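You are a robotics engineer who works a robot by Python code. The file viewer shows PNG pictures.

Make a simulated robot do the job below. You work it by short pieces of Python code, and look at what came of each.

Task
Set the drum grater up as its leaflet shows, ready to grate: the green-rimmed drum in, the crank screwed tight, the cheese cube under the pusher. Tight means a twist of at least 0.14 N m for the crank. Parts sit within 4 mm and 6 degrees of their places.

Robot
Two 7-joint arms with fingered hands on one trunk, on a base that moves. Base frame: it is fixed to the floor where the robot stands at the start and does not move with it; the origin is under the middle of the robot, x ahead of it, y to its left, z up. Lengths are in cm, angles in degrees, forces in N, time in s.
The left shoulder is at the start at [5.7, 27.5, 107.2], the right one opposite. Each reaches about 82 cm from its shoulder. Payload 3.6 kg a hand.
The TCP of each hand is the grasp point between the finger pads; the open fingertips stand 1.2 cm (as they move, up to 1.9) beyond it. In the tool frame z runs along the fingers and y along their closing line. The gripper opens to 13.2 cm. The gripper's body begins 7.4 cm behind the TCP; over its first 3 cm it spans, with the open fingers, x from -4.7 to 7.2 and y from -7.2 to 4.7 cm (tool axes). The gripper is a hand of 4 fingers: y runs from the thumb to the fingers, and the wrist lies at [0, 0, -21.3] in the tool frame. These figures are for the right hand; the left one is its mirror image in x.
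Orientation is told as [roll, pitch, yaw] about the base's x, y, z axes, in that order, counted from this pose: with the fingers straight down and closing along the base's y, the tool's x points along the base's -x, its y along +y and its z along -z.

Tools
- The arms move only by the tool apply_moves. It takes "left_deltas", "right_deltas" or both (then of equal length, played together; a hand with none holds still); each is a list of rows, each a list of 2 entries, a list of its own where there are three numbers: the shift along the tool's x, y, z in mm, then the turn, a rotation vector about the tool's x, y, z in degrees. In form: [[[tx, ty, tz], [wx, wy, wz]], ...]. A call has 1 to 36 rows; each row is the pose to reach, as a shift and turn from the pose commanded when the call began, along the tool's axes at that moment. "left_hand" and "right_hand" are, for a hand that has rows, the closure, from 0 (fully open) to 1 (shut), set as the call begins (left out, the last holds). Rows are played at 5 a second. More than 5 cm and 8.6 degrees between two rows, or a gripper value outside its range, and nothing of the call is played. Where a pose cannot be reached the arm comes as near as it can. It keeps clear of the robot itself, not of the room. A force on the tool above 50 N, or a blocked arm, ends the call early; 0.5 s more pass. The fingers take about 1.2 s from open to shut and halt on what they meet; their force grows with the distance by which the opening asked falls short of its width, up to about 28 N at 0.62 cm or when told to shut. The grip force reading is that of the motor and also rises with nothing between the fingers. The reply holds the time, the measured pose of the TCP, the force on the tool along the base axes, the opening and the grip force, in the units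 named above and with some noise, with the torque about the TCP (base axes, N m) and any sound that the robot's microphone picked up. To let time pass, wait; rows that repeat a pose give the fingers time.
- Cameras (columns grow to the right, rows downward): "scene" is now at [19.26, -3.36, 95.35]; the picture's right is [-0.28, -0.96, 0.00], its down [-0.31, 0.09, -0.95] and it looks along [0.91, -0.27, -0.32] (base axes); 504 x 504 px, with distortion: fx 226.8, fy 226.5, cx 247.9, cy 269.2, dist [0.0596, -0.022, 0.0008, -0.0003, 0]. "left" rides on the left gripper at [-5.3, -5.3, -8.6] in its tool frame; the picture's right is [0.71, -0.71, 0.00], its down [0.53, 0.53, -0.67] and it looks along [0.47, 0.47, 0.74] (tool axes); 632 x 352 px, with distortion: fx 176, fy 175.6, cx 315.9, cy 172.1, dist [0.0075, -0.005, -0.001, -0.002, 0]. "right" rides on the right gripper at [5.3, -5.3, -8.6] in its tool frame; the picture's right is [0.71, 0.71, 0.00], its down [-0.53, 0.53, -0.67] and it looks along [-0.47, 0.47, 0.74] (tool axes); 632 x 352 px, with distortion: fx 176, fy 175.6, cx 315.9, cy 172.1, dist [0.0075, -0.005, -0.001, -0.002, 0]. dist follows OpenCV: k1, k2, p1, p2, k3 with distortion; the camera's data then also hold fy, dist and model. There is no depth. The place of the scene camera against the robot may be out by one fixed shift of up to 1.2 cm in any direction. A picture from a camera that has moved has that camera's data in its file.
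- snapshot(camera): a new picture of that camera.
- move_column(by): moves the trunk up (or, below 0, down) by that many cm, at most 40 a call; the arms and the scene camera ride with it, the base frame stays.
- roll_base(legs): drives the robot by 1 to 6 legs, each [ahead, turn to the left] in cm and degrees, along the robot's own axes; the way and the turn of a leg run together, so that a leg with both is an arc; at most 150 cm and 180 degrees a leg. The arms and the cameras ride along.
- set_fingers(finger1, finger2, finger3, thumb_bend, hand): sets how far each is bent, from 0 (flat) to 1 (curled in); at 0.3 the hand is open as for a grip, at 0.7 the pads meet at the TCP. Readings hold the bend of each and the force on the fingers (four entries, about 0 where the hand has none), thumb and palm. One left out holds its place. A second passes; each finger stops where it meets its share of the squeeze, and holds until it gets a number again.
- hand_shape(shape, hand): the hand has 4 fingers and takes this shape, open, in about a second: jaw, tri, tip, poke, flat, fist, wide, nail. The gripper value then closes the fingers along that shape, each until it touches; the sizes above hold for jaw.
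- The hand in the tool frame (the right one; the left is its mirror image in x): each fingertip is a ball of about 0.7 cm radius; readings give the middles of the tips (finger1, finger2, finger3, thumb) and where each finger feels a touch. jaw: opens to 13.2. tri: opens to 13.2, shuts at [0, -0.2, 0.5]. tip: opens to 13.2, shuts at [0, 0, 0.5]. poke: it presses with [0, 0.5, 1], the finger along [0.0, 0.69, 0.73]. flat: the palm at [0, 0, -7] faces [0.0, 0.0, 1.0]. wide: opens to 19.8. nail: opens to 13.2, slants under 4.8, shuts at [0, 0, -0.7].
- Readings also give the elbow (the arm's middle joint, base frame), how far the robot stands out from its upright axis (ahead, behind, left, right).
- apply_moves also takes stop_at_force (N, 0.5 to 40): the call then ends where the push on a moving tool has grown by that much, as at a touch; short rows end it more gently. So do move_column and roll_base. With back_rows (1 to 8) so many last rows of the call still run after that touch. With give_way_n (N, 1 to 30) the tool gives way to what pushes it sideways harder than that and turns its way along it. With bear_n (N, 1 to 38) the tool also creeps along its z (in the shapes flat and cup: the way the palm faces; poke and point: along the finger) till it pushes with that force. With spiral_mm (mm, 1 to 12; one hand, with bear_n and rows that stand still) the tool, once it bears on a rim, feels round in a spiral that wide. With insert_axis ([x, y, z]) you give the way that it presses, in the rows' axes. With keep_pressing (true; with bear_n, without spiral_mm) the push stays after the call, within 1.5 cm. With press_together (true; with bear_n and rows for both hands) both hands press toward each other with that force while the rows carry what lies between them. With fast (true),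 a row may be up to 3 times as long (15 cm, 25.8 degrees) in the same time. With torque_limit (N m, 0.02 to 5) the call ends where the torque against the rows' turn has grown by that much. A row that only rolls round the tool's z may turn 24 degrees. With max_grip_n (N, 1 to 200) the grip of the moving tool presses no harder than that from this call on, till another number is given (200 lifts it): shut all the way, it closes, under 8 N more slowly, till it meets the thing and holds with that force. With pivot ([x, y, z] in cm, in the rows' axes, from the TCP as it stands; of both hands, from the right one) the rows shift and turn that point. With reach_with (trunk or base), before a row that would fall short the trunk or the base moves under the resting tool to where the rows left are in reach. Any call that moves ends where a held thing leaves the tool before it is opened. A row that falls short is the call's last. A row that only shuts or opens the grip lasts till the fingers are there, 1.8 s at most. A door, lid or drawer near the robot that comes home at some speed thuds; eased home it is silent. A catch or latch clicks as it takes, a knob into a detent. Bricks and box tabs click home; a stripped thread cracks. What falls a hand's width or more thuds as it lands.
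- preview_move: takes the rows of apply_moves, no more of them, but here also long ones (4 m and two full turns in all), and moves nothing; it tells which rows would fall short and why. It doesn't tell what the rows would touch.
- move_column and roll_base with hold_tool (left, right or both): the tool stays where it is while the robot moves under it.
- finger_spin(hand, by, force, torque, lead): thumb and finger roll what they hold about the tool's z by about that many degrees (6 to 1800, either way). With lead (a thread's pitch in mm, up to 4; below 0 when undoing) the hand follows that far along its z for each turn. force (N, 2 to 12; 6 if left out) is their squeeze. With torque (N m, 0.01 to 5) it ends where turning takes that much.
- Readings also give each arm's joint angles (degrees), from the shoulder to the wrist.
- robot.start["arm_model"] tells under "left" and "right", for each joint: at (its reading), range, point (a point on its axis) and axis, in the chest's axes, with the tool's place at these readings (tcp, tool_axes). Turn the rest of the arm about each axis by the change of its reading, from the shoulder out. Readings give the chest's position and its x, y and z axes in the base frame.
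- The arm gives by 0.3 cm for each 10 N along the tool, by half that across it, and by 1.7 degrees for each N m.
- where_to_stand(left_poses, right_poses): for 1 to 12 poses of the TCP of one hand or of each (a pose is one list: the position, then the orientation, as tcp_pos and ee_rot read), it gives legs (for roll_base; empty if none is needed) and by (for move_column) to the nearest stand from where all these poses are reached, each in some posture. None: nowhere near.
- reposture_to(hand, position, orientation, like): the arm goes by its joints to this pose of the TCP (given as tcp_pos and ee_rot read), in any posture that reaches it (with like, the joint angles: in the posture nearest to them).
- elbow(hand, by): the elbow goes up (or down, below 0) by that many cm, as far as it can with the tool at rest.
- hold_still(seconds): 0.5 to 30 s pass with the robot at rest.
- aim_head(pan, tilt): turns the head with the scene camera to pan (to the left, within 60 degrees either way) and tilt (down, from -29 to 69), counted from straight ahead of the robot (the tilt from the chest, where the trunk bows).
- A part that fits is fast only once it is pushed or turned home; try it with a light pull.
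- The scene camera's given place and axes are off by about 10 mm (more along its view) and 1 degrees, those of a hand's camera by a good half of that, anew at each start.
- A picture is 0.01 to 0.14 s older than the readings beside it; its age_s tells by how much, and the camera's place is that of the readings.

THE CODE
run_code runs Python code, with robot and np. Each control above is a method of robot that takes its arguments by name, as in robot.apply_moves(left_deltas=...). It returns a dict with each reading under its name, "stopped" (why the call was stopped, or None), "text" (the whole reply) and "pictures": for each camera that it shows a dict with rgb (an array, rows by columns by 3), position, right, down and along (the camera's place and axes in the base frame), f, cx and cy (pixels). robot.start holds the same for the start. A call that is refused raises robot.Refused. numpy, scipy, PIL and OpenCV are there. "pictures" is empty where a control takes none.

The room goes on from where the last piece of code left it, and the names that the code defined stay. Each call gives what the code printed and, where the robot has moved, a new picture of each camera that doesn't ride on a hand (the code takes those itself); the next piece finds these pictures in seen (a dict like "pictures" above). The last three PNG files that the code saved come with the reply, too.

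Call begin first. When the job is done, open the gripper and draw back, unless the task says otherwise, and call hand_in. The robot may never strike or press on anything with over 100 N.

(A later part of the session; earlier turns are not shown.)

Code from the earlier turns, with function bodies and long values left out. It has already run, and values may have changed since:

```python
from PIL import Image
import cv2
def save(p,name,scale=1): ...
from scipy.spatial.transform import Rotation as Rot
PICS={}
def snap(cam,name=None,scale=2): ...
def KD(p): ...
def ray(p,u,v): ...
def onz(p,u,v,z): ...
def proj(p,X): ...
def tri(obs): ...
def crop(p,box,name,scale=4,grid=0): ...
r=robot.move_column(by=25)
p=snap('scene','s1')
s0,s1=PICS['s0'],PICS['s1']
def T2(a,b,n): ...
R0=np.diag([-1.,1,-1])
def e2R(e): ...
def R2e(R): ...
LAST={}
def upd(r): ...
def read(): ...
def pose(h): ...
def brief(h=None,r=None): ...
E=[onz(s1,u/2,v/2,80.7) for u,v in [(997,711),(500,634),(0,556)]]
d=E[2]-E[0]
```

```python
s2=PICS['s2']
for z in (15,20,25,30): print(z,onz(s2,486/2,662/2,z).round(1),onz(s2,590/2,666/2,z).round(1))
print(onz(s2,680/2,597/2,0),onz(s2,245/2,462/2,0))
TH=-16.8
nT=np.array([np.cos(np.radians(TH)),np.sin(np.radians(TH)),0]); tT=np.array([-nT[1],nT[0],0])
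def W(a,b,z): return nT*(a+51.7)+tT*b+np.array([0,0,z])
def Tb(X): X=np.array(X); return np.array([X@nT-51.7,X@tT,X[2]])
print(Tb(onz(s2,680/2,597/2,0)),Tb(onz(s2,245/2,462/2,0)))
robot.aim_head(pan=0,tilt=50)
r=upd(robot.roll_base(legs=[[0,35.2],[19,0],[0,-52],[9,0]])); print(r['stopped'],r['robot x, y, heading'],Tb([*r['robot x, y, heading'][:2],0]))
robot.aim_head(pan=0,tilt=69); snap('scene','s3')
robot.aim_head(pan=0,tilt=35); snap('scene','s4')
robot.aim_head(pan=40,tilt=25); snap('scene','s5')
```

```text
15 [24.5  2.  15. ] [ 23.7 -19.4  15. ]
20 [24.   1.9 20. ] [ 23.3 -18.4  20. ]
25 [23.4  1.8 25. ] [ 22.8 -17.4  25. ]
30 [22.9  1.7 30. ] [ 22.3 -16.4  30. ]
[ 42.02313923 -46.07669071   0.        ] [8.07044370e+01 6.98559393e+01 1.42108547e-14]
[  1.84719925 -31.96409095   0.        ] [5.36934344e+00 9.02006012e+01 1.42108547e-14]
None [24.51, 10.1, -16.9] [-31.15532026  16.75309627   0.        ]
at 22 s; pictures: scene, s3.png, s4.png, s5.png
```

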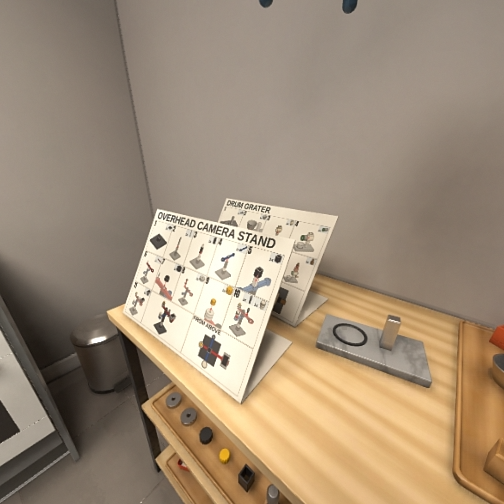

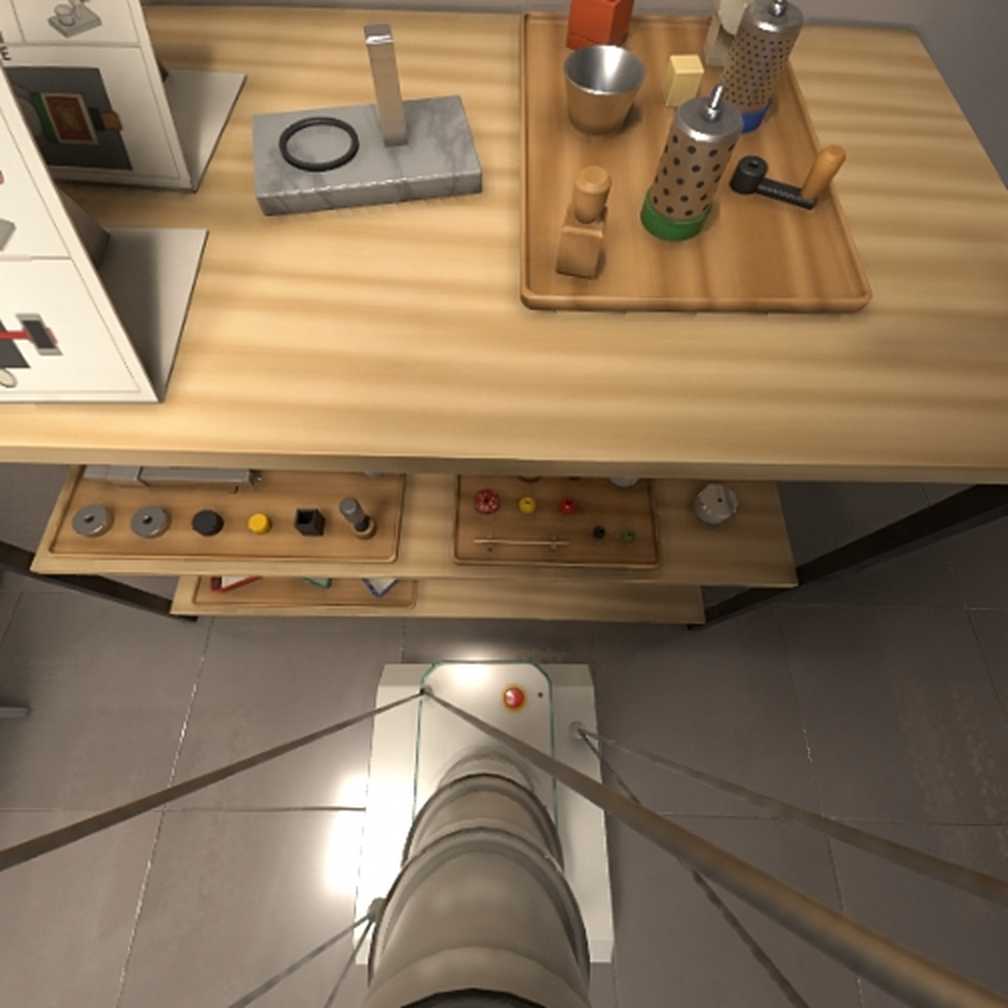

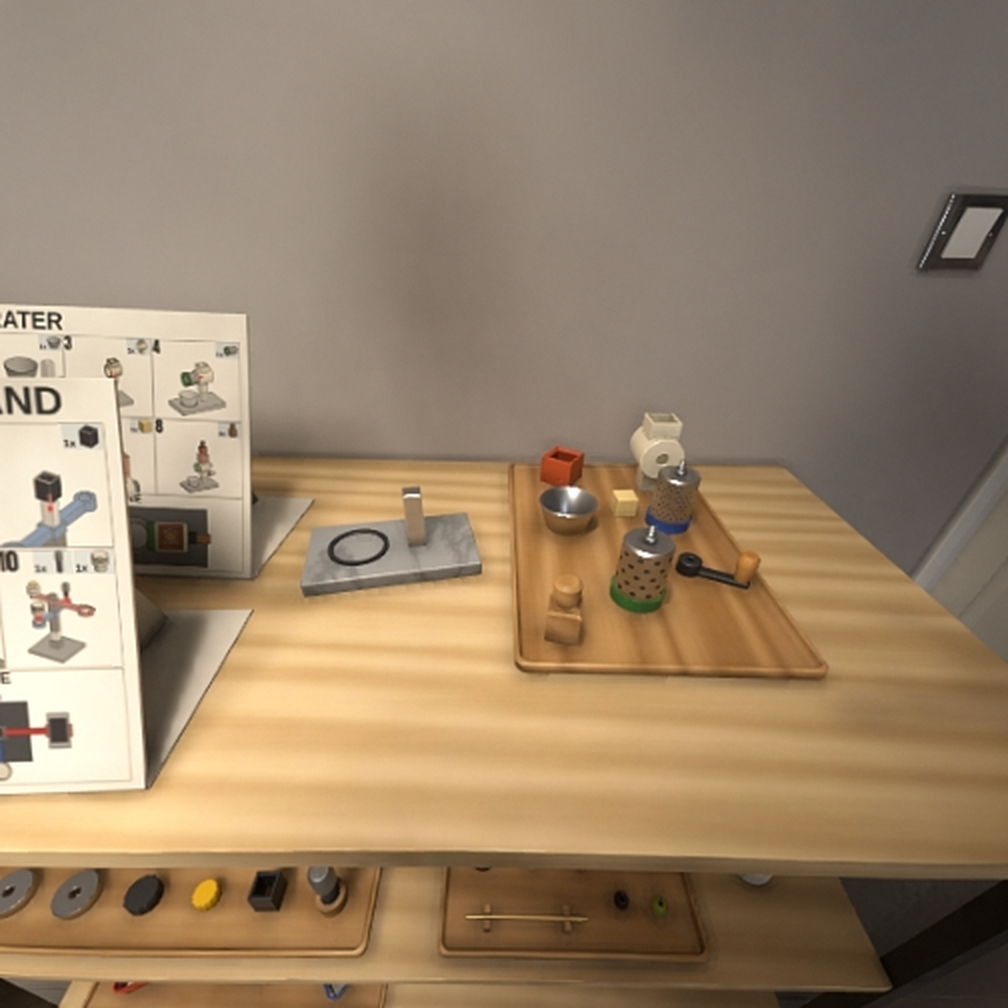

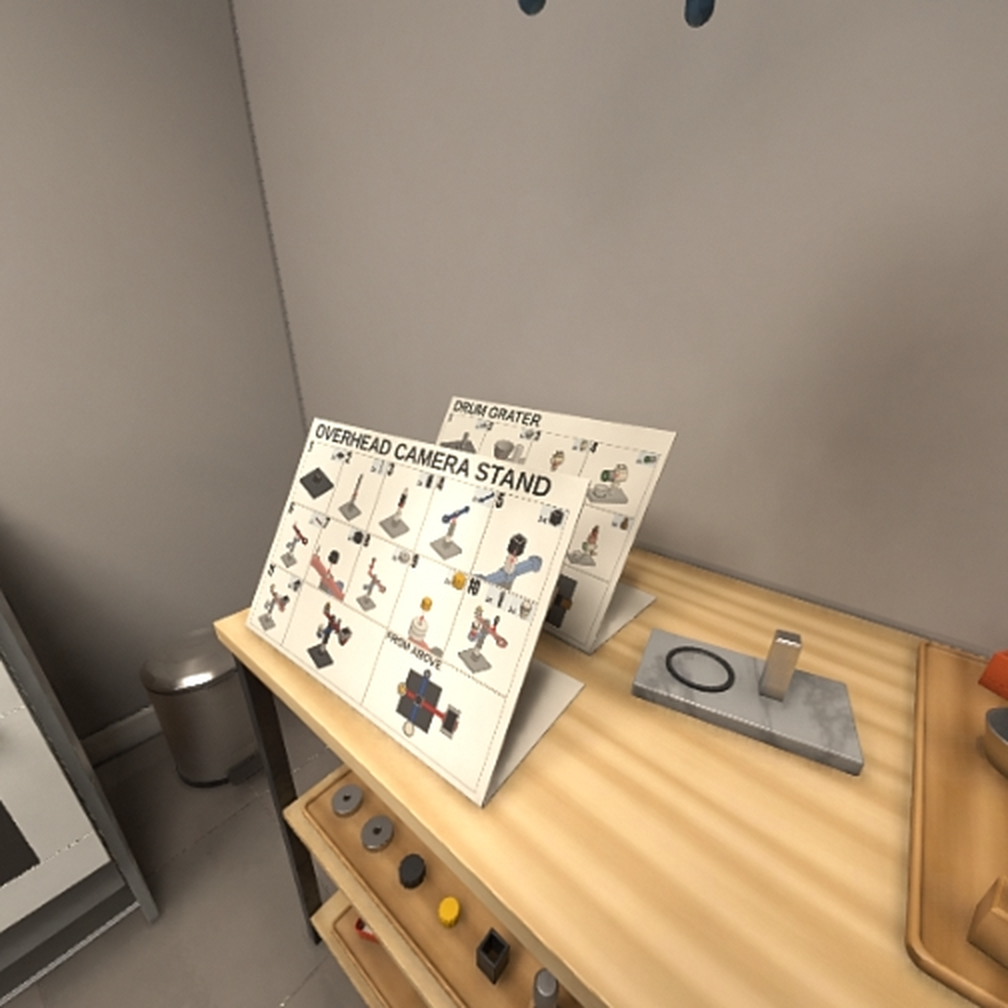

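```python
RT=np.stack([nT,tT,[0,0,1]],1)  # table->base
def toT(p):
    q=dict(p); q['position']=Tb(p['position'])
    for k in ('right','down','along'): q[k]=RT.T@np.array(p[k])
    return q
for k in PICS: PICS[k]=toT(PICS[k])
def snap(cam,name=None,scale=2):
    p=toT(robot.snapshot(camera=cam)['pictures'][cam])
    if name:
        PICS[name]=p
        if scale: save(p,name+'.png',scale)
    return p
def pose(h): return Tb(LAST[h+'_tcp_pos']), RT.T@e2R(LAST[h+'_ee_rot'])
def TR(n,*obs,s=2):
    X,e=tri([(PICS[k],(u+.5)/s-.5,(v+.5)/s-.5) for k,u,v in obs]); print(n,X.round(2),e); return X
TR('dg TR',('s0',355,308),('s1',354,283),('s4',247,314),('s5',677,431))
TR('dg TL',('s1',140,268),('s5',453,397))
TR('dg BR',('s0',322,481),('s1',337,469),('s4',250,578),('s5',590,654),('s3',194,192))
TR('oh TR',('s0',265,272),('s1',274,308),('s4',115,378),('s5',589,478))
TR('oh BR',('s0',209,529),('s1',264,557),('s4',146,789),('s5',483,806),('s3',159,402))
TR('post',('s0',448,423),('s1',451,416),('s4',411,490),('s5',788,637),('s3',377,34))
TR('slab FL',('s0',353,481),('s1',368,476),('s4',301,585),('s5',632,683),('s3',258,197))
TR('slab FR',('s0',498,483),('s1',497,478),('s4',482,562),('s5',863,761),('s3',482,174))
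TR('housing top',('s0',677,404),('s1',668,383),('s4',662,417))
TR('hopper top',('s0',590,443),('s1',584,412),('s4',562,454))
TR('green',('s0',636,426),('s1',618,450),('s4',653,527),('s3',719,89))
def rows_for(h,path,start=None,step=4.0,astep=7.5):
    p0,Ra=start or pose(h); rows=[]; pc,Rc=p0,Ra
    for p,R in path:
        p=np.array(p,float); R=Rc if R is None else R
        rv=Rot.from_matrix(Rc.T@R).as_rotvec()
        n=max(1,int(np.ceil(max(np.linalg.norm(p-pc)/step,np.degrees(np.linalg.norm(rv))/astep)-1e-6)))
        for i in range(1,n+1):
            pi=pc+(p-pc)*i/n; Ri=Rc@Rot.from_rotvec(rv*i/n).as_matrix()
            rows.append([(Ra.T@(pi-p0)*10).tolist(),np.degrees(Rot.from_matrix(Ra.T@Ri).as_rotvec()).tolist()])
        pc,Rc=p,R
    return rows
def ori(yaw=0,tilt=0,az=0):
    # tool z tilted from straight down by `tilt` toward azimuth az; yaw spins about vertical before the tilt
    ax=np.array([np.sin(np.radians(az)),-np.cos(np.radians(az)),0])
    return Rot.from_rotvec(ax*np.radians(tilt)).as_matrix()@Rot.from_euler('z',yaw,degrees=True).as_matrix()@R0
def prev(h,path,**k):
    r=robot.preview_move(**{h+'_deltas':rows_for(h,path,**k)}); print(r['text']); return r
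read(); print(pose('left')); print(ori(0,30,0)[:,2])
p,R=pose('left')
prev('left',[(p,ori(-70,10)),([28,60,118],ori(-135,15))])
prev('left',[([24,60,120],ori(45,55))])
```

```text
dg TR [ 43.38  43.6  108.06] [0.49, 0.42, 0.38, 0.54]
dg TL [ 33.45  72.06 110.33] [0.1, 0.1]
dg BR [28.77 44.55 82.7 ] [0.39, 0.39, 0.45, 0.77, 0.58]
oh TR [ 20.    42.3  107.92] [0.18, 0.38, 0.23, 0.4]
oh BR [ 5.41 42.17 82.22] [0.39, 0.33, 0.22, 0.7, 0.7]
post [34.32 26.05 91.22] [0.45, 0.37, 0.43, 0.75, 0.51]
slab FL [26.66 38.03 83.38] [0.4, 0.25, 0.37, 0.79, 0.86]
slab FR [31.1  17.82 83.03] [0.32, 0.16, 0.42, 0.63, 0.56]
housing top [54.07 -8.54 93.  ] [0.13, 0.15, 0.03]
hopper top [56.55  5.52 85.98] [0.1, 0.18, 0.11]
green [ 2.704e+01 -6.000e-02  9.133e+01] [0.13, 0.18, 0.14, 0.32]
(array([ 19.0318266 ,  40.26215599, 136.51      ]), array([[-9.99998477e-01,  1.74532571e-03,  3.04617110e-06],
       [ 1.74532837e-03,  9.99996954e-01,  1.74532571e-03],
       [ 0.00000000e+00,  1.74532837e-03, -9.99998477e-01]]))
[ 0.5        0.        -0.8660254]
left hand would fall short: row 17, 18, 19 (row 17: joint 7 at its end (1 is at the shoulder); short by 3.1 cm and 7.0 degrees; another posture of the arm reaches the last pose; with reach_with the robot looks for a place from which the rows are in reach)
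left fingertips at the last pose, as now bent (base frame): [[87.4, 31.0, 116.5], [96.9, 28.1, 119.1], [99.9, 37.9, 119.1], [90.4, 40.8, 116.4]]
every row is in reach
left fingertips at the last pose, as now bent (base frame): [[94.4, 39.6, 124.2], [88.8, 41.3, 115.7], [85.8, 31.5, 115.8], [91.4, 29.8, 124.2]]
at 22 s; pictures: scene
```

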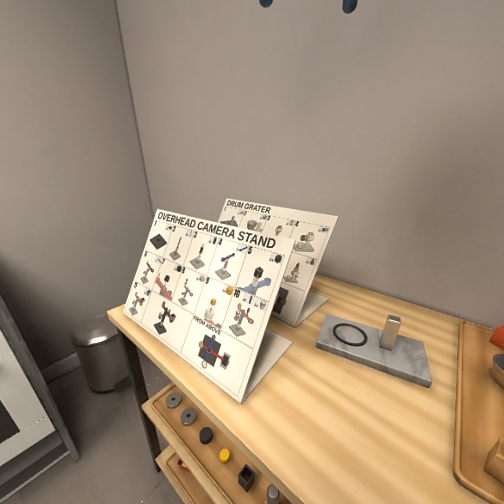

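```python
def go(h,path,step=4.0,astep=7.5,hand=None,quiet=False,check=True,hold=0,**kw):
    rows=rows_for(h,path,step=step,astep=astep)
    rows+= [rows[-1]]*hold
    if len(rows)>36: raise Exception('too many rows %d'%len(rows))
    if check:
        t=robot.preview_move(**{h+'_deltas':rows})['text']
        if 'fall short' in t:
            print(t); raise Exception('short')
    a={h+'_deltas':rows}
    if hand is not None: a[h+'_hand']=hand
    r=upd(robot.apply_moves(**a,**kw))
    if not quiet: st(h)
    elif r['stopped']: print('STOPPED',r['stopped'])
    return r
def st(h):
    p,R=pose(h); r=LAST
    F=RT.T@np.array(r[h+'_ft_force']); Tq=RT.T@np.array(r[h+'_wrist_torque'])
    print(h,'p',p.round(2),'z',R[:,2].round(3),'y',R[:,1].round(3),'F',F.round(1),'T',Tq.round(2),'w',r[h+'_grip_width'],'gf',r[h+'_finger_force'],'ff',r[h+'_finger forces'],'q',r[h+'_joint angles'])
    if r.get('stopped'): print('STOPPED:',r['stopped'])
    for k in r:
        if k not in robot.start: print('  ',k,':',r[k])
p,R=pose('left')
go('left',[([20,48,128],ori(-60,10)),([28,56,118],ori(-112,8))])
snap('left','l1'); snap('scene','s6')
```

```text
left hand would fall short: row 16 (row 16: joint 7 at its end (1 is at the shoulder); short by 1.6 cm and 6.0 degrees; another posture of the arm reaches the last pose; with reach_with the robot looks for a place from which the rows are in reach)
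left fingertips at the last pose, as now bent (base frame): [[87.9, 25.0, 117.4], [98.1, 26.1, 118.7], [97.0, 36.3, 118.2], [86.8, 35.2, 116.8]]
Traceback (most recent call last):
  File "code7", line 24, in <module>
    go('left',[([20,48,128],ori(-60,10)),([28,56,118],ori(-112,8))])
    ~~^^^^^^^^^^^^^^^^^^^^^^^^^^^^^^^^^^^^^^^^^^^^^^^^^^^^^^^^^^^^^^
  File "code7", line 9, in go
    print(t); raise Exception('short')
              ^^^^^^^^^^^^^^^^^^^^^^^^
Exception: short
at 22 s; pictures: scene
```

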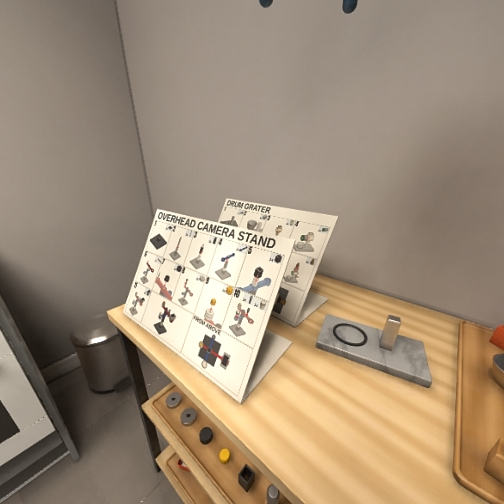

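```python
from scipy.optimize import least_squares
AM=robot.start['arm_model']
def chest():
    return Tb(LAST['chest position']), RT.T@np.array(LAST['chest axes']).T
def fk(h,q,ch=None,full=False):
    m=AM[h]; c,C=ch or chest()
    R=np.eye(3); t=np.zeros(3); pts=[]
    for i in range(7):
        P=np.array(m['point'][i]); ax=np.array(m['axis'][i]); ax=ax/np.linalg.norm(ax)
        pts.append(c+C@(R@P+t))
        Ri=Rot.from_rotvec(ax*np.radians(q[i]-m['at'][i])).as_matrix()
        t=R@(P-Ri@P)+t; R=R@Ri
    p=c+C@(R@np.array(m['tcp'])+t); Ro=C@R@np.array(m['tool_axes']).T
    return (p,Ro,pts) if full else (p,Ro)
def ik(h,p,R,q0,ch=None,w=0.002,margin=3):
    lo=np.array(AM[h]['range'])[:,0]+margin; hi=np.array(AM[h]['range'])[:,1]-margin
    q0=np.clip(q0,lo+.1,hi-.1); ch=ch or chest()
    def f(q):
        pp,RR=fk(h,q,ch); return np.r_[pp-p,np.degrees(Rot.from_matrix(RR@R.T).as_rotvec())*.3,w*(q-q0)]
    s=least_squares(f,q0,bounds=(lo,hi),max_nfev=60); e=f(s.x)
    return s.x.round(1),round(float(np.linalg.norm(e[:6])),2)
for h in ('left','right'):
    print(fk(h,LAST[h+'_joint angles'])[0],pose(h)[0])
go('left',[([20,48,128],ori(-50,10)),([28,54,118],ori(-98,8))])
snap('left','l1'); snap('scene','s6')
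```

```text
[ 18.77214368  40.3880818  136.82650395] [ 19.0318266   40.26215599 136.51      ]
[ 11.23765309  -6.7012119  128.69961533] [ 11.54198409  -6.79089448 128.45      ]
left p [ 27.82  54.01 118.32] z [ 0.142 -0.002 -0.99 ] y [ 0.98  -0.14   0.141] F [0.8 0.4 0.7] T [ 0.01 -0.03 -0.03] w 13.19 gf 0.0 ff [0.1, 0.0, 0.0, 0.0, 0.0, 0.1] q [86.6, 61.9, -73.9, 67.8, -85.0, 87.4, -163.5]
   left joints allow a turn about the tool's z of : [0.0, -340.0]
at 26 s; pictures: scene, l1.png, s6.png
```

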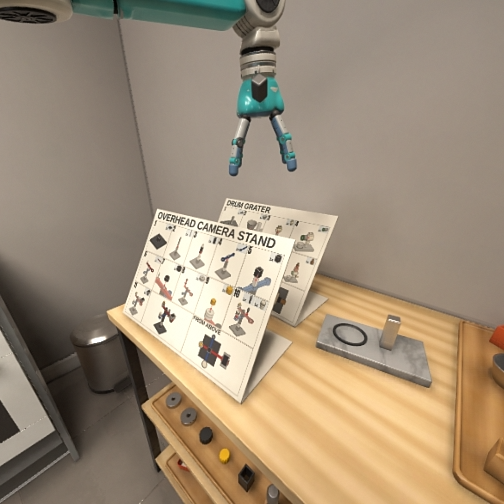

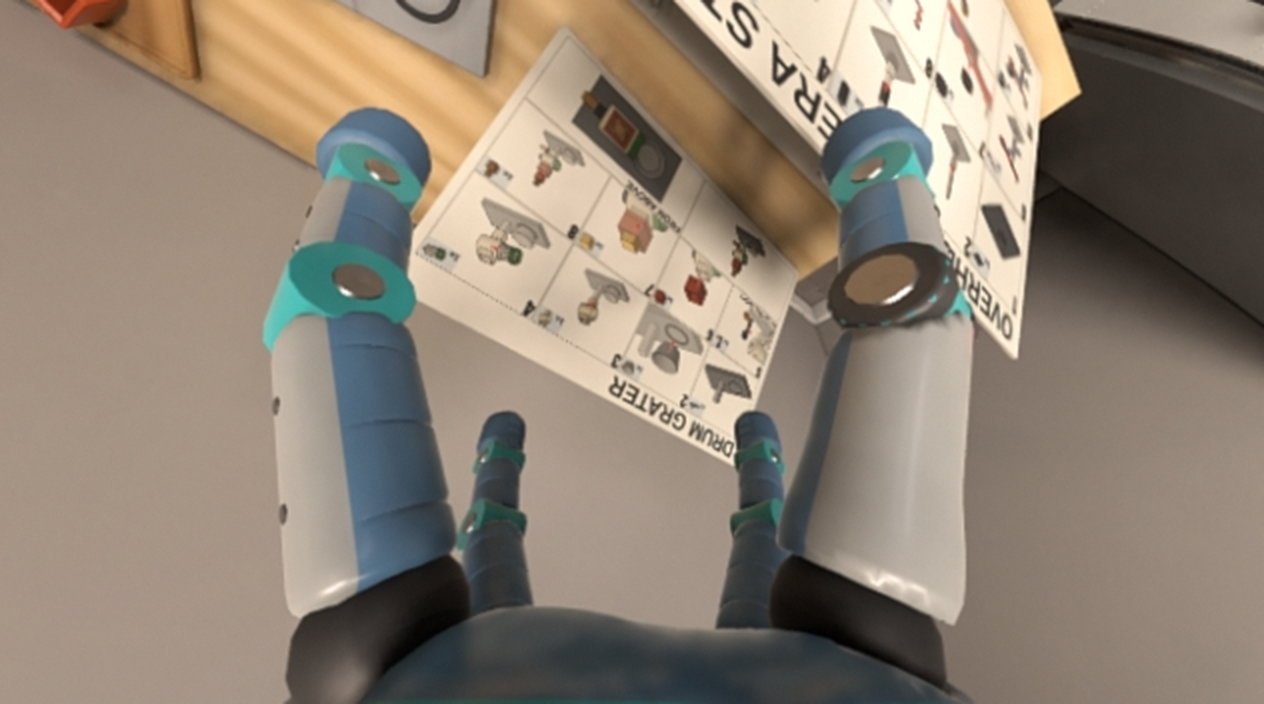

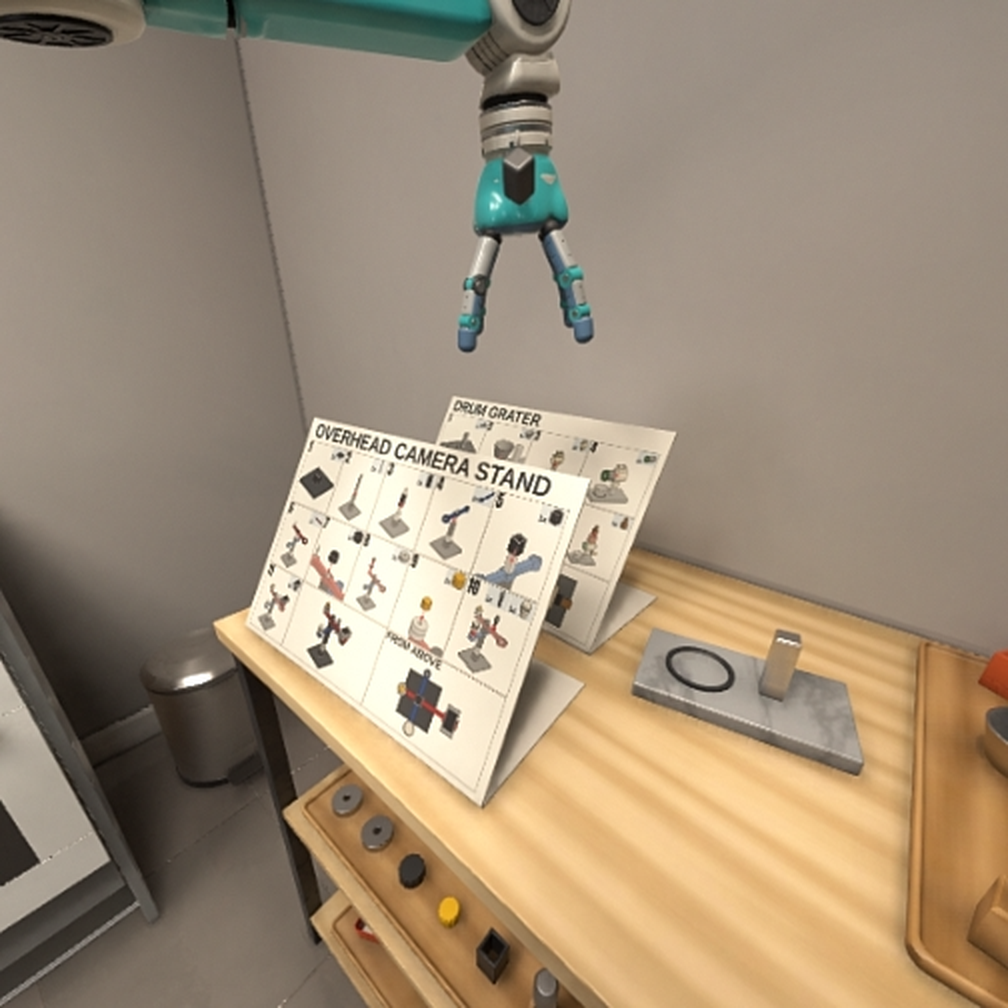

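```python
cTR=TR('dg TR',('s4',247,314),('s5',677,431),('s1',354,283))
cTL=TR('dg TL',('s1',140,268),('s5',453,397),('l1',738,468))
cBR=TR('dg BR',('s4',250,578),('s5',590,654),('l1',565,28))
TR('oh TL',('s5',315,418),('l1',1018,359))
def rect(p,c4,size=(1200,1080)):
    # c4: pixel corners TL,TR,BR,BL in the picture (native px)
    K,D=KD(p); un=cv2.undistortPoints(np.array(c4,float)[None],K,D,P=K)[0]
    img=cv2.undistort(p['rgb'].astype(np.uint8),K,D)
    H=cv2.getPerspectiveTransform(un.astype(np.float32),np.float32([[0,0],[size[0],0],size,[0,size[1]]]))
    return cv2.warpPerspective(img,H,size,flags=cv2.INTER_CUBIC)
Image.fromarray(rect(PICS['l1'],np.array([[738,468],[385,287],[565,28],[798,272]])/2)).save('rect.png')
```

```text
dg TR [ 39.62  41.82 108.78] [0.3, 0.37, 0.11]
dg TL [ 46.16  83.97 108.34] [1.02, 0.58, 1.29]
dg BR [30.08 44.95 81.68] [0.78, 0.83, 0.9]
oh TL [ 20.07  85.03 106.98] [0.91, 0.91]
Traceback (most recent call last):
  File "code9", line 12, in <module>
    Image.fromarray(rect(PICS['l1'],np.array([[738,468],[385,287],[565,28],[798,272]])/2)).save('rect.png')
                    ~~~~^^^^^^^^^^^^^^^^^^^^^^^^^^^^^^^^^^^^^^^^^^^^^^^^^^^^^^^^^^^^^^^^^
  File "code9", line 10, in rect
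    H=cv2.getPerspectiveTransform(un.astype(np.float32),np.float32([[0,0],[size[0],0],size,[0,size[1]]]))
cv2.error: OpenCV(4.12.0) /io/opencv/modules/imgproc/src/imgwarp.cpp:3565: error: (-215:Assertion failed) src.checkVector(2, CV_32F) == 4 && dst.checkVector(2, CV_32F) == 4 in function 'getPerspectiveTransform'
at 26 s; pictures: none, as the robot has not moved
```

```python
def rect(p,c4,size=(1500,1150)):
    K,D=KD(p); un=cv2.undistortPoints(np.array(c4,float).reshape(-1,1,2),K,D,P=K).reshape(-1,2)
    H=cv2.getPerspectiveTransform(np.float32([[0,0],[size[0],0],size,[0,size[1]]]),un.astype(np.float32))
    gx,gy=np.meshgrid(np.arange(size[0]),np.arange(size[1])); P=np.stack([gx,gy,np.ones_like(gx)],-1)@H.T
    x=(P[...,0]/P[...,2]-K[0,2])/K[0,0]; y=(P[...,1]/P[...,2]-K[1,2])/K[1,1]; r2=x*x+y*y
    k=1+D[0]*r2+D[1]*r2*r2; xd=x*k+2*D[2]*x*y+D[3]*(r2+2*x*x); yd=y*k+D[2]*(r2+2*y*y)+2*D[3]*x*y
    return cv2.remap(p['rgb'].astype(np.uint8),(xd*K[0,0]+K[0,2]).astype(np.float32),(yd*K[1,1]+K[1,2]).astype(np.float32),cv2.INTER_CUBIC)
def plane_view(p,O,U,V,size):
    # picture resampled on the plane O+u*U+v*V, u,v in 0..1
    gx,gy=np.meshgrid((np.arange(size[0])+.5)/size[0],(np.arange(size[1])+.5)/size[1])
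    X=np.array(O)+gx[...,None]*np.array(U)+gy[...,None]*np.array(V)-p['position']
    K,D=KD(p); z=np.maximum(X@p['along'],1e-3); x=X@p['right']/z; y=X@p['down']/z; r2=np.minimum(x*x+y*y,5)
    k=1+D[0]*r2+D[1]*r2*r2; xd=x*k+2*D[2]*x*y+D[3]*(r2+2*x*x); yd=y*k+D[2]*(r2+2*y*y)+2*D[3]*x*y
    return cv2.remap(p['rgb'].astype(np.uint8),(xd*K[0,0]+K[0,2]).astype(np.float32),(yd*K[1,1]+K[1,2]).astype(np.float32),cv2.INTER_CUBIC)
go('left',[([31.5,58,116],ori(-96,8)),([31.5,58,106],ori(-96,8))],step=3,stop_at_force=4)
p=snap('left','l2')
LO,LU,LV=np.array([45.5,86,109]),np.array([0,-44,0]),np.array([-15.5,0,-28])
Image.fromarray(plane_view(p,LO,LU,LV,(1540,1120))).save('rect.png')
```

```text
left hand would fall short: row 2, 3, 4, 5, 6 (row 2: joint 7 at its end (1 is at the shoulder); short by 1.2 cm and 0.0 degrees; another posture of the arm reaches the last pose; with reach_with the robot looks for a place from which the rows are in reach)
left fingertips at the last pose, as now bent (base frame): [[93.7, 24.8, 105.4], [103.2, 28.7, 106.5], [99.4, 38.2, 105.6], [89.9, 34.3, 104.5]]
Traceback (most recent call last):
  File "code10", line 16, in <module>
    go('left',[([31.5,58,116],ori(-96,8)),([31.5,58,106],ori(-96,8))],step=3,stop_at_force=4)
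    ~~^^^^^^^^^^^^^^^^^^^^^^^^^^^^^^^^^^^^^^^^^^^^^^^^^^^^^^^^^^^^^^^^^^^^^^^^^^^^^^^^^^^^^^^
  File "code7", line 9, in go
    print(t); raise Exception('short')
              ^^^^^^^^^^^^^^^^^^^^^^^^
Exception: short
at 26 s; pictures: scene
```

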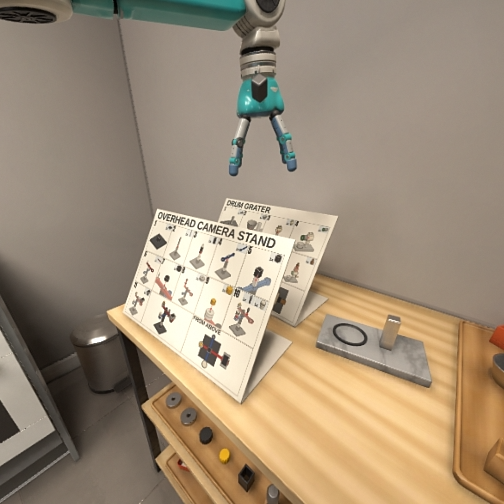

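```python
def repost(h,p,R,like=None):
    k={} if like is None else dict(like=[float(x) for x in like])
    r=upd(robot.reposture_to(hand=h,position=W(*p).tolist(),orientation=R2e(RT@R).tolist(),**k)); st(h); return r
go('left',[([27,52,126],ori(-90,12)),([22,48,130],ori(-80,20))])
q=np.array(LAST['left_joint angles']); q2=q.copy(); q2[4]+=180; q2[5]*=-1; q2[6]+=180
qq,e=ik('left',np.array([22,50,128]),ori(-135,20),q2); print(qq,e)
repost('left',[22,50,128],ori(-135,20),qq)
go('left',[([31,62,118],ori(-135,8))])
snap('scene','s6')
p=snap('left','l2')
```

```text
left p [ 22.05  47.95 129.99] z [ 0.343  0.001 -0.939] y [0.926 0.17  0.338] F [ 0.5  0.1 -0.3] T [ 0.02 -0.   -0.03] w 13.19 gf 0.1 ff [0.0, 0.0, 0.0, 0.0, 0.1, 0.0] q [96.3, 71.7, -68.3, 93.1, -85.3, 90.3, -126.4]
   left joints allow a turn about the tool's z of : [40.0, -300.0]
[ 92.6  74.2 -68.   94.6  93.6 -87.8  -3.1] 0.0
left p [ 22.08  50.02 127.91] z [ 0.342  0.004 -0.94 ] y [ 0.666 -0.706  0.24 ] F [-0.   1.  -0.1] T [-0.   -0.03  0.01] w 13.19 gf 0.1 ff [0.0, 0.0, 0.1, 0.0, 0.1, 0.1] q [92.0, 74.1, -66.7, 94.7, 93.3, -88.7, -3.0]
left p [ 30.85  61.79 118.01] z [ 0.139 -0.006 -0.99 ] y [ 0.698 -0.709  0.102] F [0.1 0.  0. ] T [0.01 0.02 0.01] w 13.19 gf 0.0 ff [0.1, 0.0, 0.0, 0.0, 0.1, 0.1] q [85.2, 56.2, -70.6, 42.4, 92.4, -89.2, -41.0]
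   left joints allow a turn about the tool's z of : [130.0, -210.0]
at 33 s; pictures: scene, s6.png, l2.png
```

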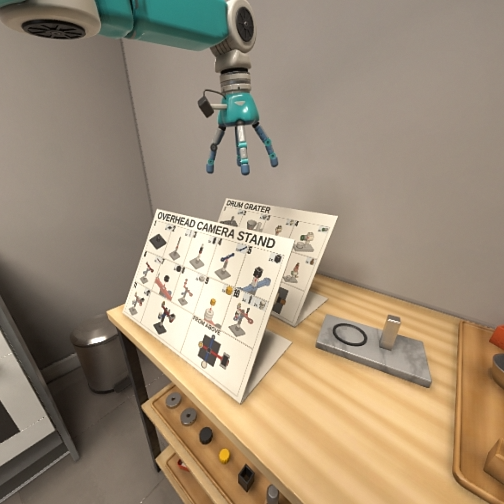

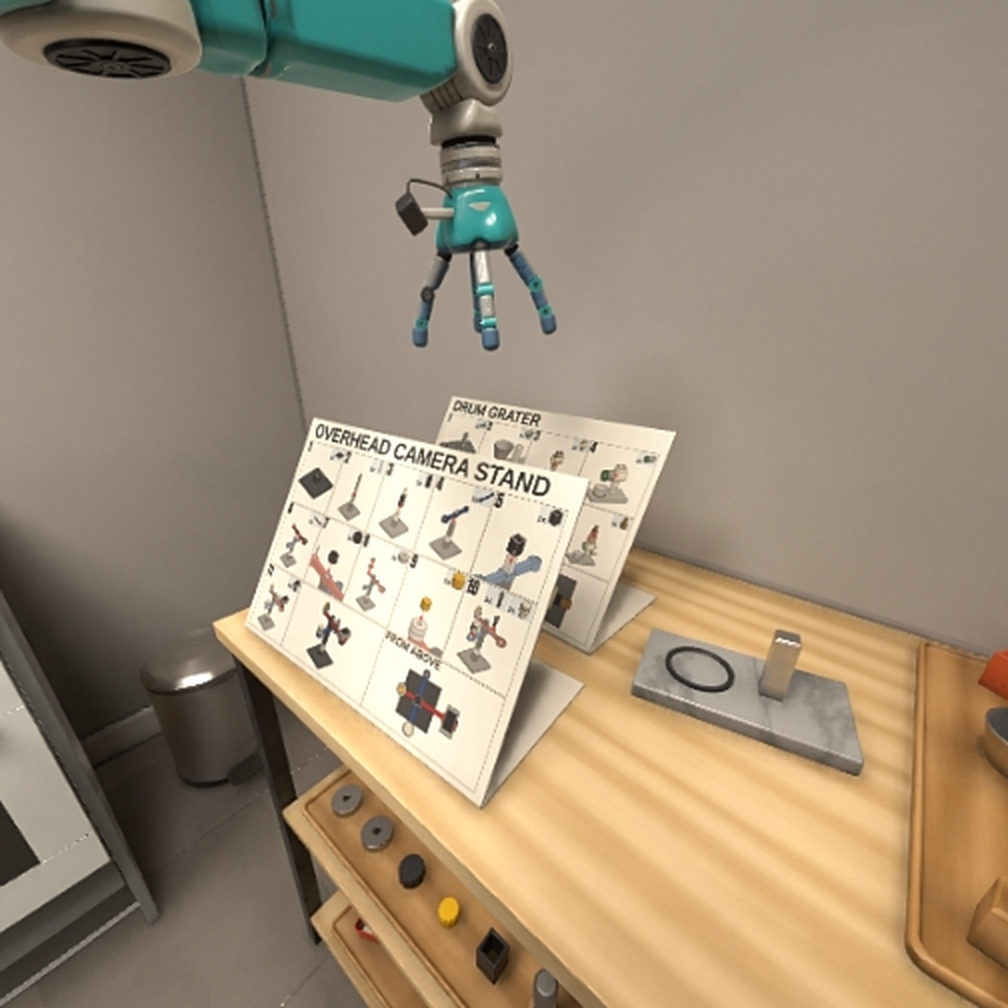

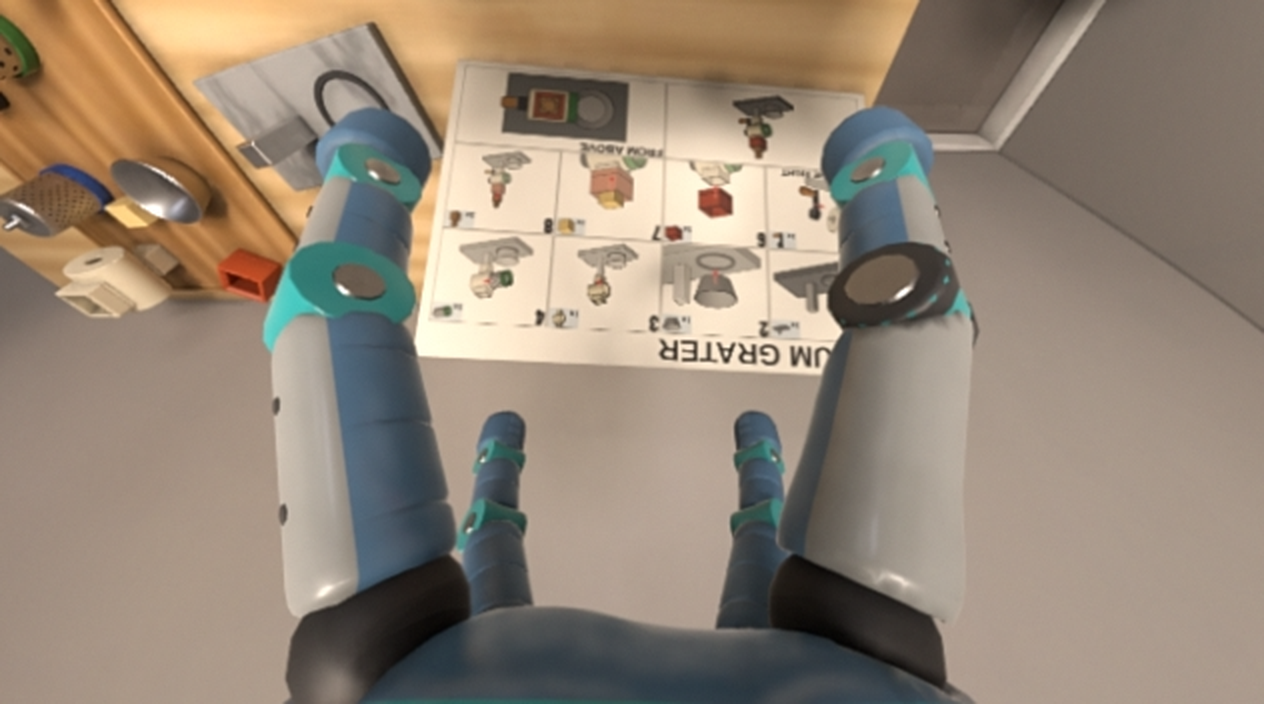

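```python
go('left',[([31.5,55,117],ori(-135,9)),([31.5,55,106],ori(-135,9))],step=3,stop_at_force=4)
def avg(cam,name,n=4):
    ps=[snap(cam) for i in range(n)]; p=ps[0]; p['rgb']=np.mean([q['rgb'] for q in ps],0); PICS[name]=p; return p
p=avg('left','l3')
Image.fromarray(plane_view(p,LO,LU,LV,(1540,1120))).save('rect1.png')
try:
    go('left',[([31,70,106],ori(-135,15))],step=3,stop_at_force=4)
except Exception as e: print(e)
p=avg('left','l4')
Image.fromarray(plane_view(p,LO,LU,LV,(1540,1120))).save('rect2.png')
```

```text
left p [ 31.78  55.25 106.08] z [ 0.156  0.002 -0.988] y [ 0.698 -0.708  0.109] F [ 0.6 -0.1 -0.1] T [-0.04  0.01  0.03] w 13.19 gf 0.0 ff [0.0, 0.0, 0.1, 0.0, 0.0, 0.0] q [75.8, 51.3, -72.8, 52.7, 89.0, -76.3, -28.4]
   left joints allow a turn about the tool's z of : [140.0, -200.0]
Traceback (most recent call last):
  File "code12", line 6, in <module>
    Image.fromarray(plane_view(p,LO,LU,LV,(1540,1120))).save('rect1.png')
                                 ^^
NameError: name 'LO' is not defined
at 41 s; pictures: scene
```

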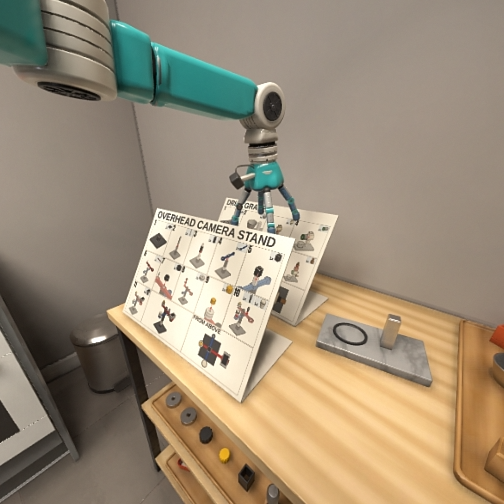

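```python
LO,LU,LV=np.array([45.5,86,109]),np.array([0,-44,0]),np.array([-15.5,0,-28])
Image.fromarray(plane_view(p,LO,LU,LV,(1540,1120))).save('rect1.png')
try:
    go('left',[([31,70,106],ori(-135,15))],step=3,stop_at_force=4)
except Exception as e: print(e)
p=avg('left','l4')
Image.fromarray(plane_view(p,LO,LU,LV,(1540,1120))).save('rect2.png')
```

```text
left p [ 30.77  70.28 105.97] z [ 0.259  0.002 -0.966] y [ 0.684 -0.706  0.182] F [ 0.3 -0.5 -0.3] T [0.02 0.06 0.03] w 13.19 gf 0.0 ff [0.0, 0.1, 0.1, 0.0, 0.0, 0.0] q [69.5, 59.7, -68.1, 41.2, 92.8, -69.8, -49.9]
   left joints allow a turn about the tool's z of : [120.0, -220.0]
at 48 s; pictures: scene, rect1.png, rect2.png
```

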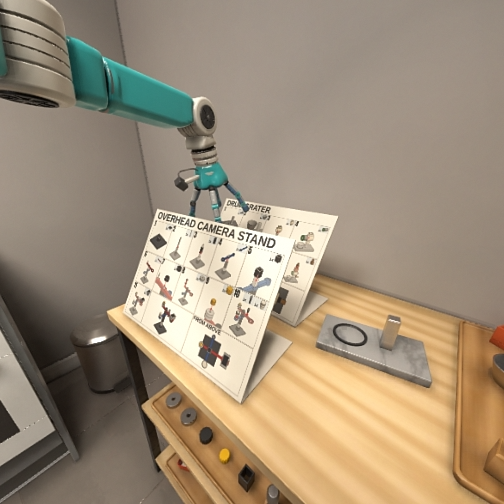

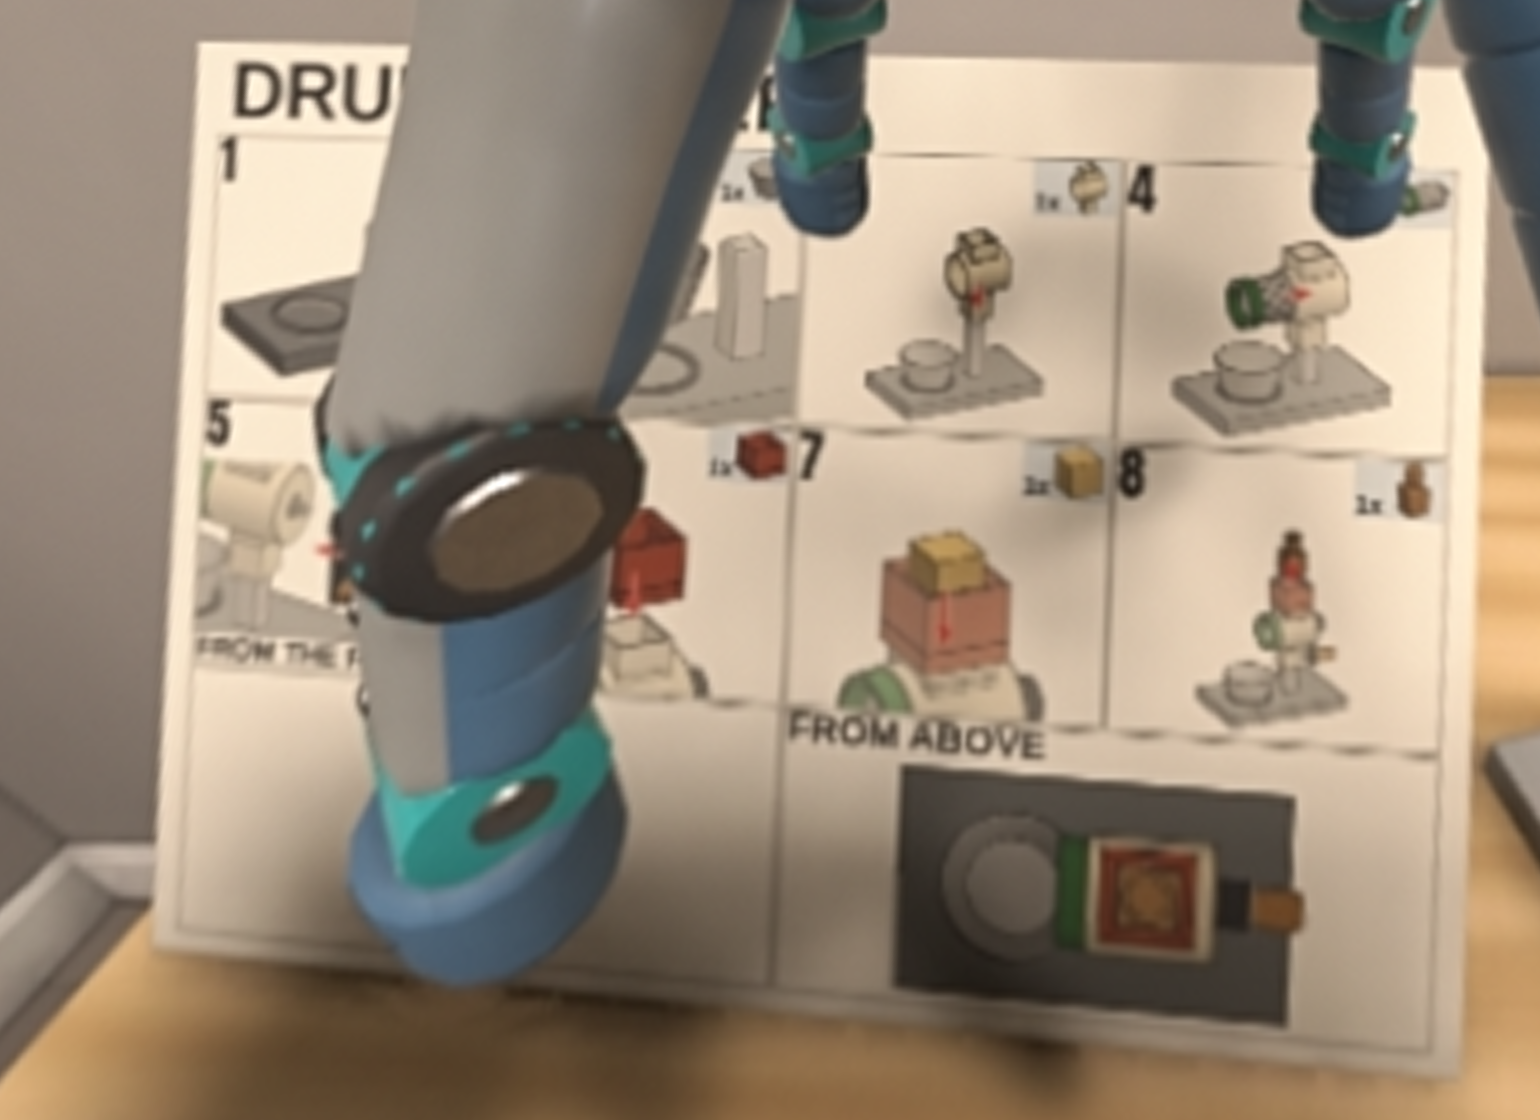

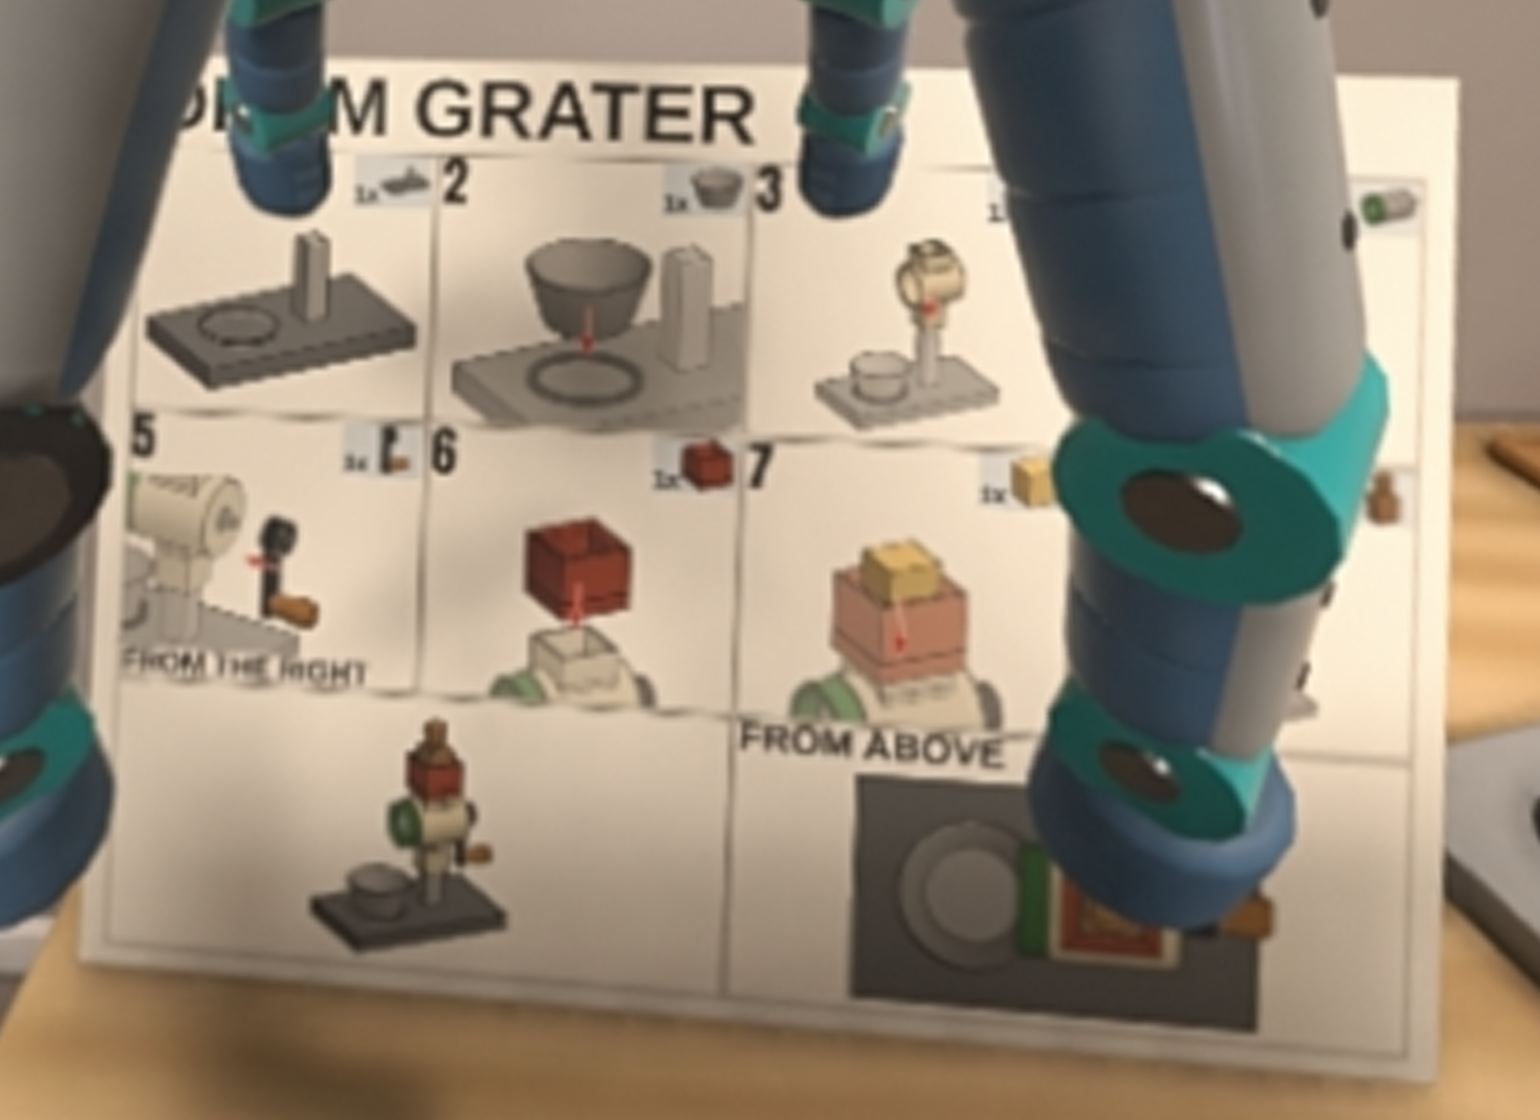

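```python
TR('bottom shelf R',('s2',690,585),('s3',705,625),('s1',724,937))
TR('bottom shelf L',('s2',230,443),('s3',170,615),('s1',168,789))
TR('mid shelf R',('s2',773,531),('s3',797,584),('s1',791,862))
go('left',[([30,68,118],ori(-135,15)),([26,30,118],ori(-135,12))])
go('left',[([28,30,100],ori(-135,8))],step=3)
robot.aim_head(pan=10,tilt=35)
p=avg('left','l5'); save(p,'l5.png',2)
```

```text
bottom shelf R [  2.29 -30.34   9.3 ] [0.32, 0.09, 0.33]
bottom shelf L [ 4.5  87.66 11.23] [0.48, 0.25, 0.72]
mid shelf R [  2.8  -31.12  41.24] [0.28, 0.05, 0.29]
left p [ 26.04  29.65 118.24] z [ 0.203 -0.002 -0.979] y [ 0.691 -0.708  0.145] F [1.  0.5 0.4] T [-0.01 -0.   -0.03] w 13.19 gf 0.1 ff [0.0, 0.0, 0.1, 0.1, 0.1, 0.0] q [92.3, 38.4, -71.0, 75.1, 87.0, -88.9, 10.6]
   left joints allow a turn about the tool's z of : [180.0, -160.0]
left p [27.97 29.88 99.84] z [ 0.143  0.002 -0.99 ] y [ 0.698 -0.71   0.099] F [-0.6  0.3 -0.3] T [-0.02 -0.05 -0.01] w 13.19 gf 0.0 ff [0.0, 0.0, 0.0, 0.1, 0.0, 0.1] q [78.6, 28.4, -79.0, 61.1, 80.9, -73.9, 4.4]
   left joints allow a turn about the tool's z of : [170.0, -170.0]
at 54 s; pictures: scene, l5.png
```

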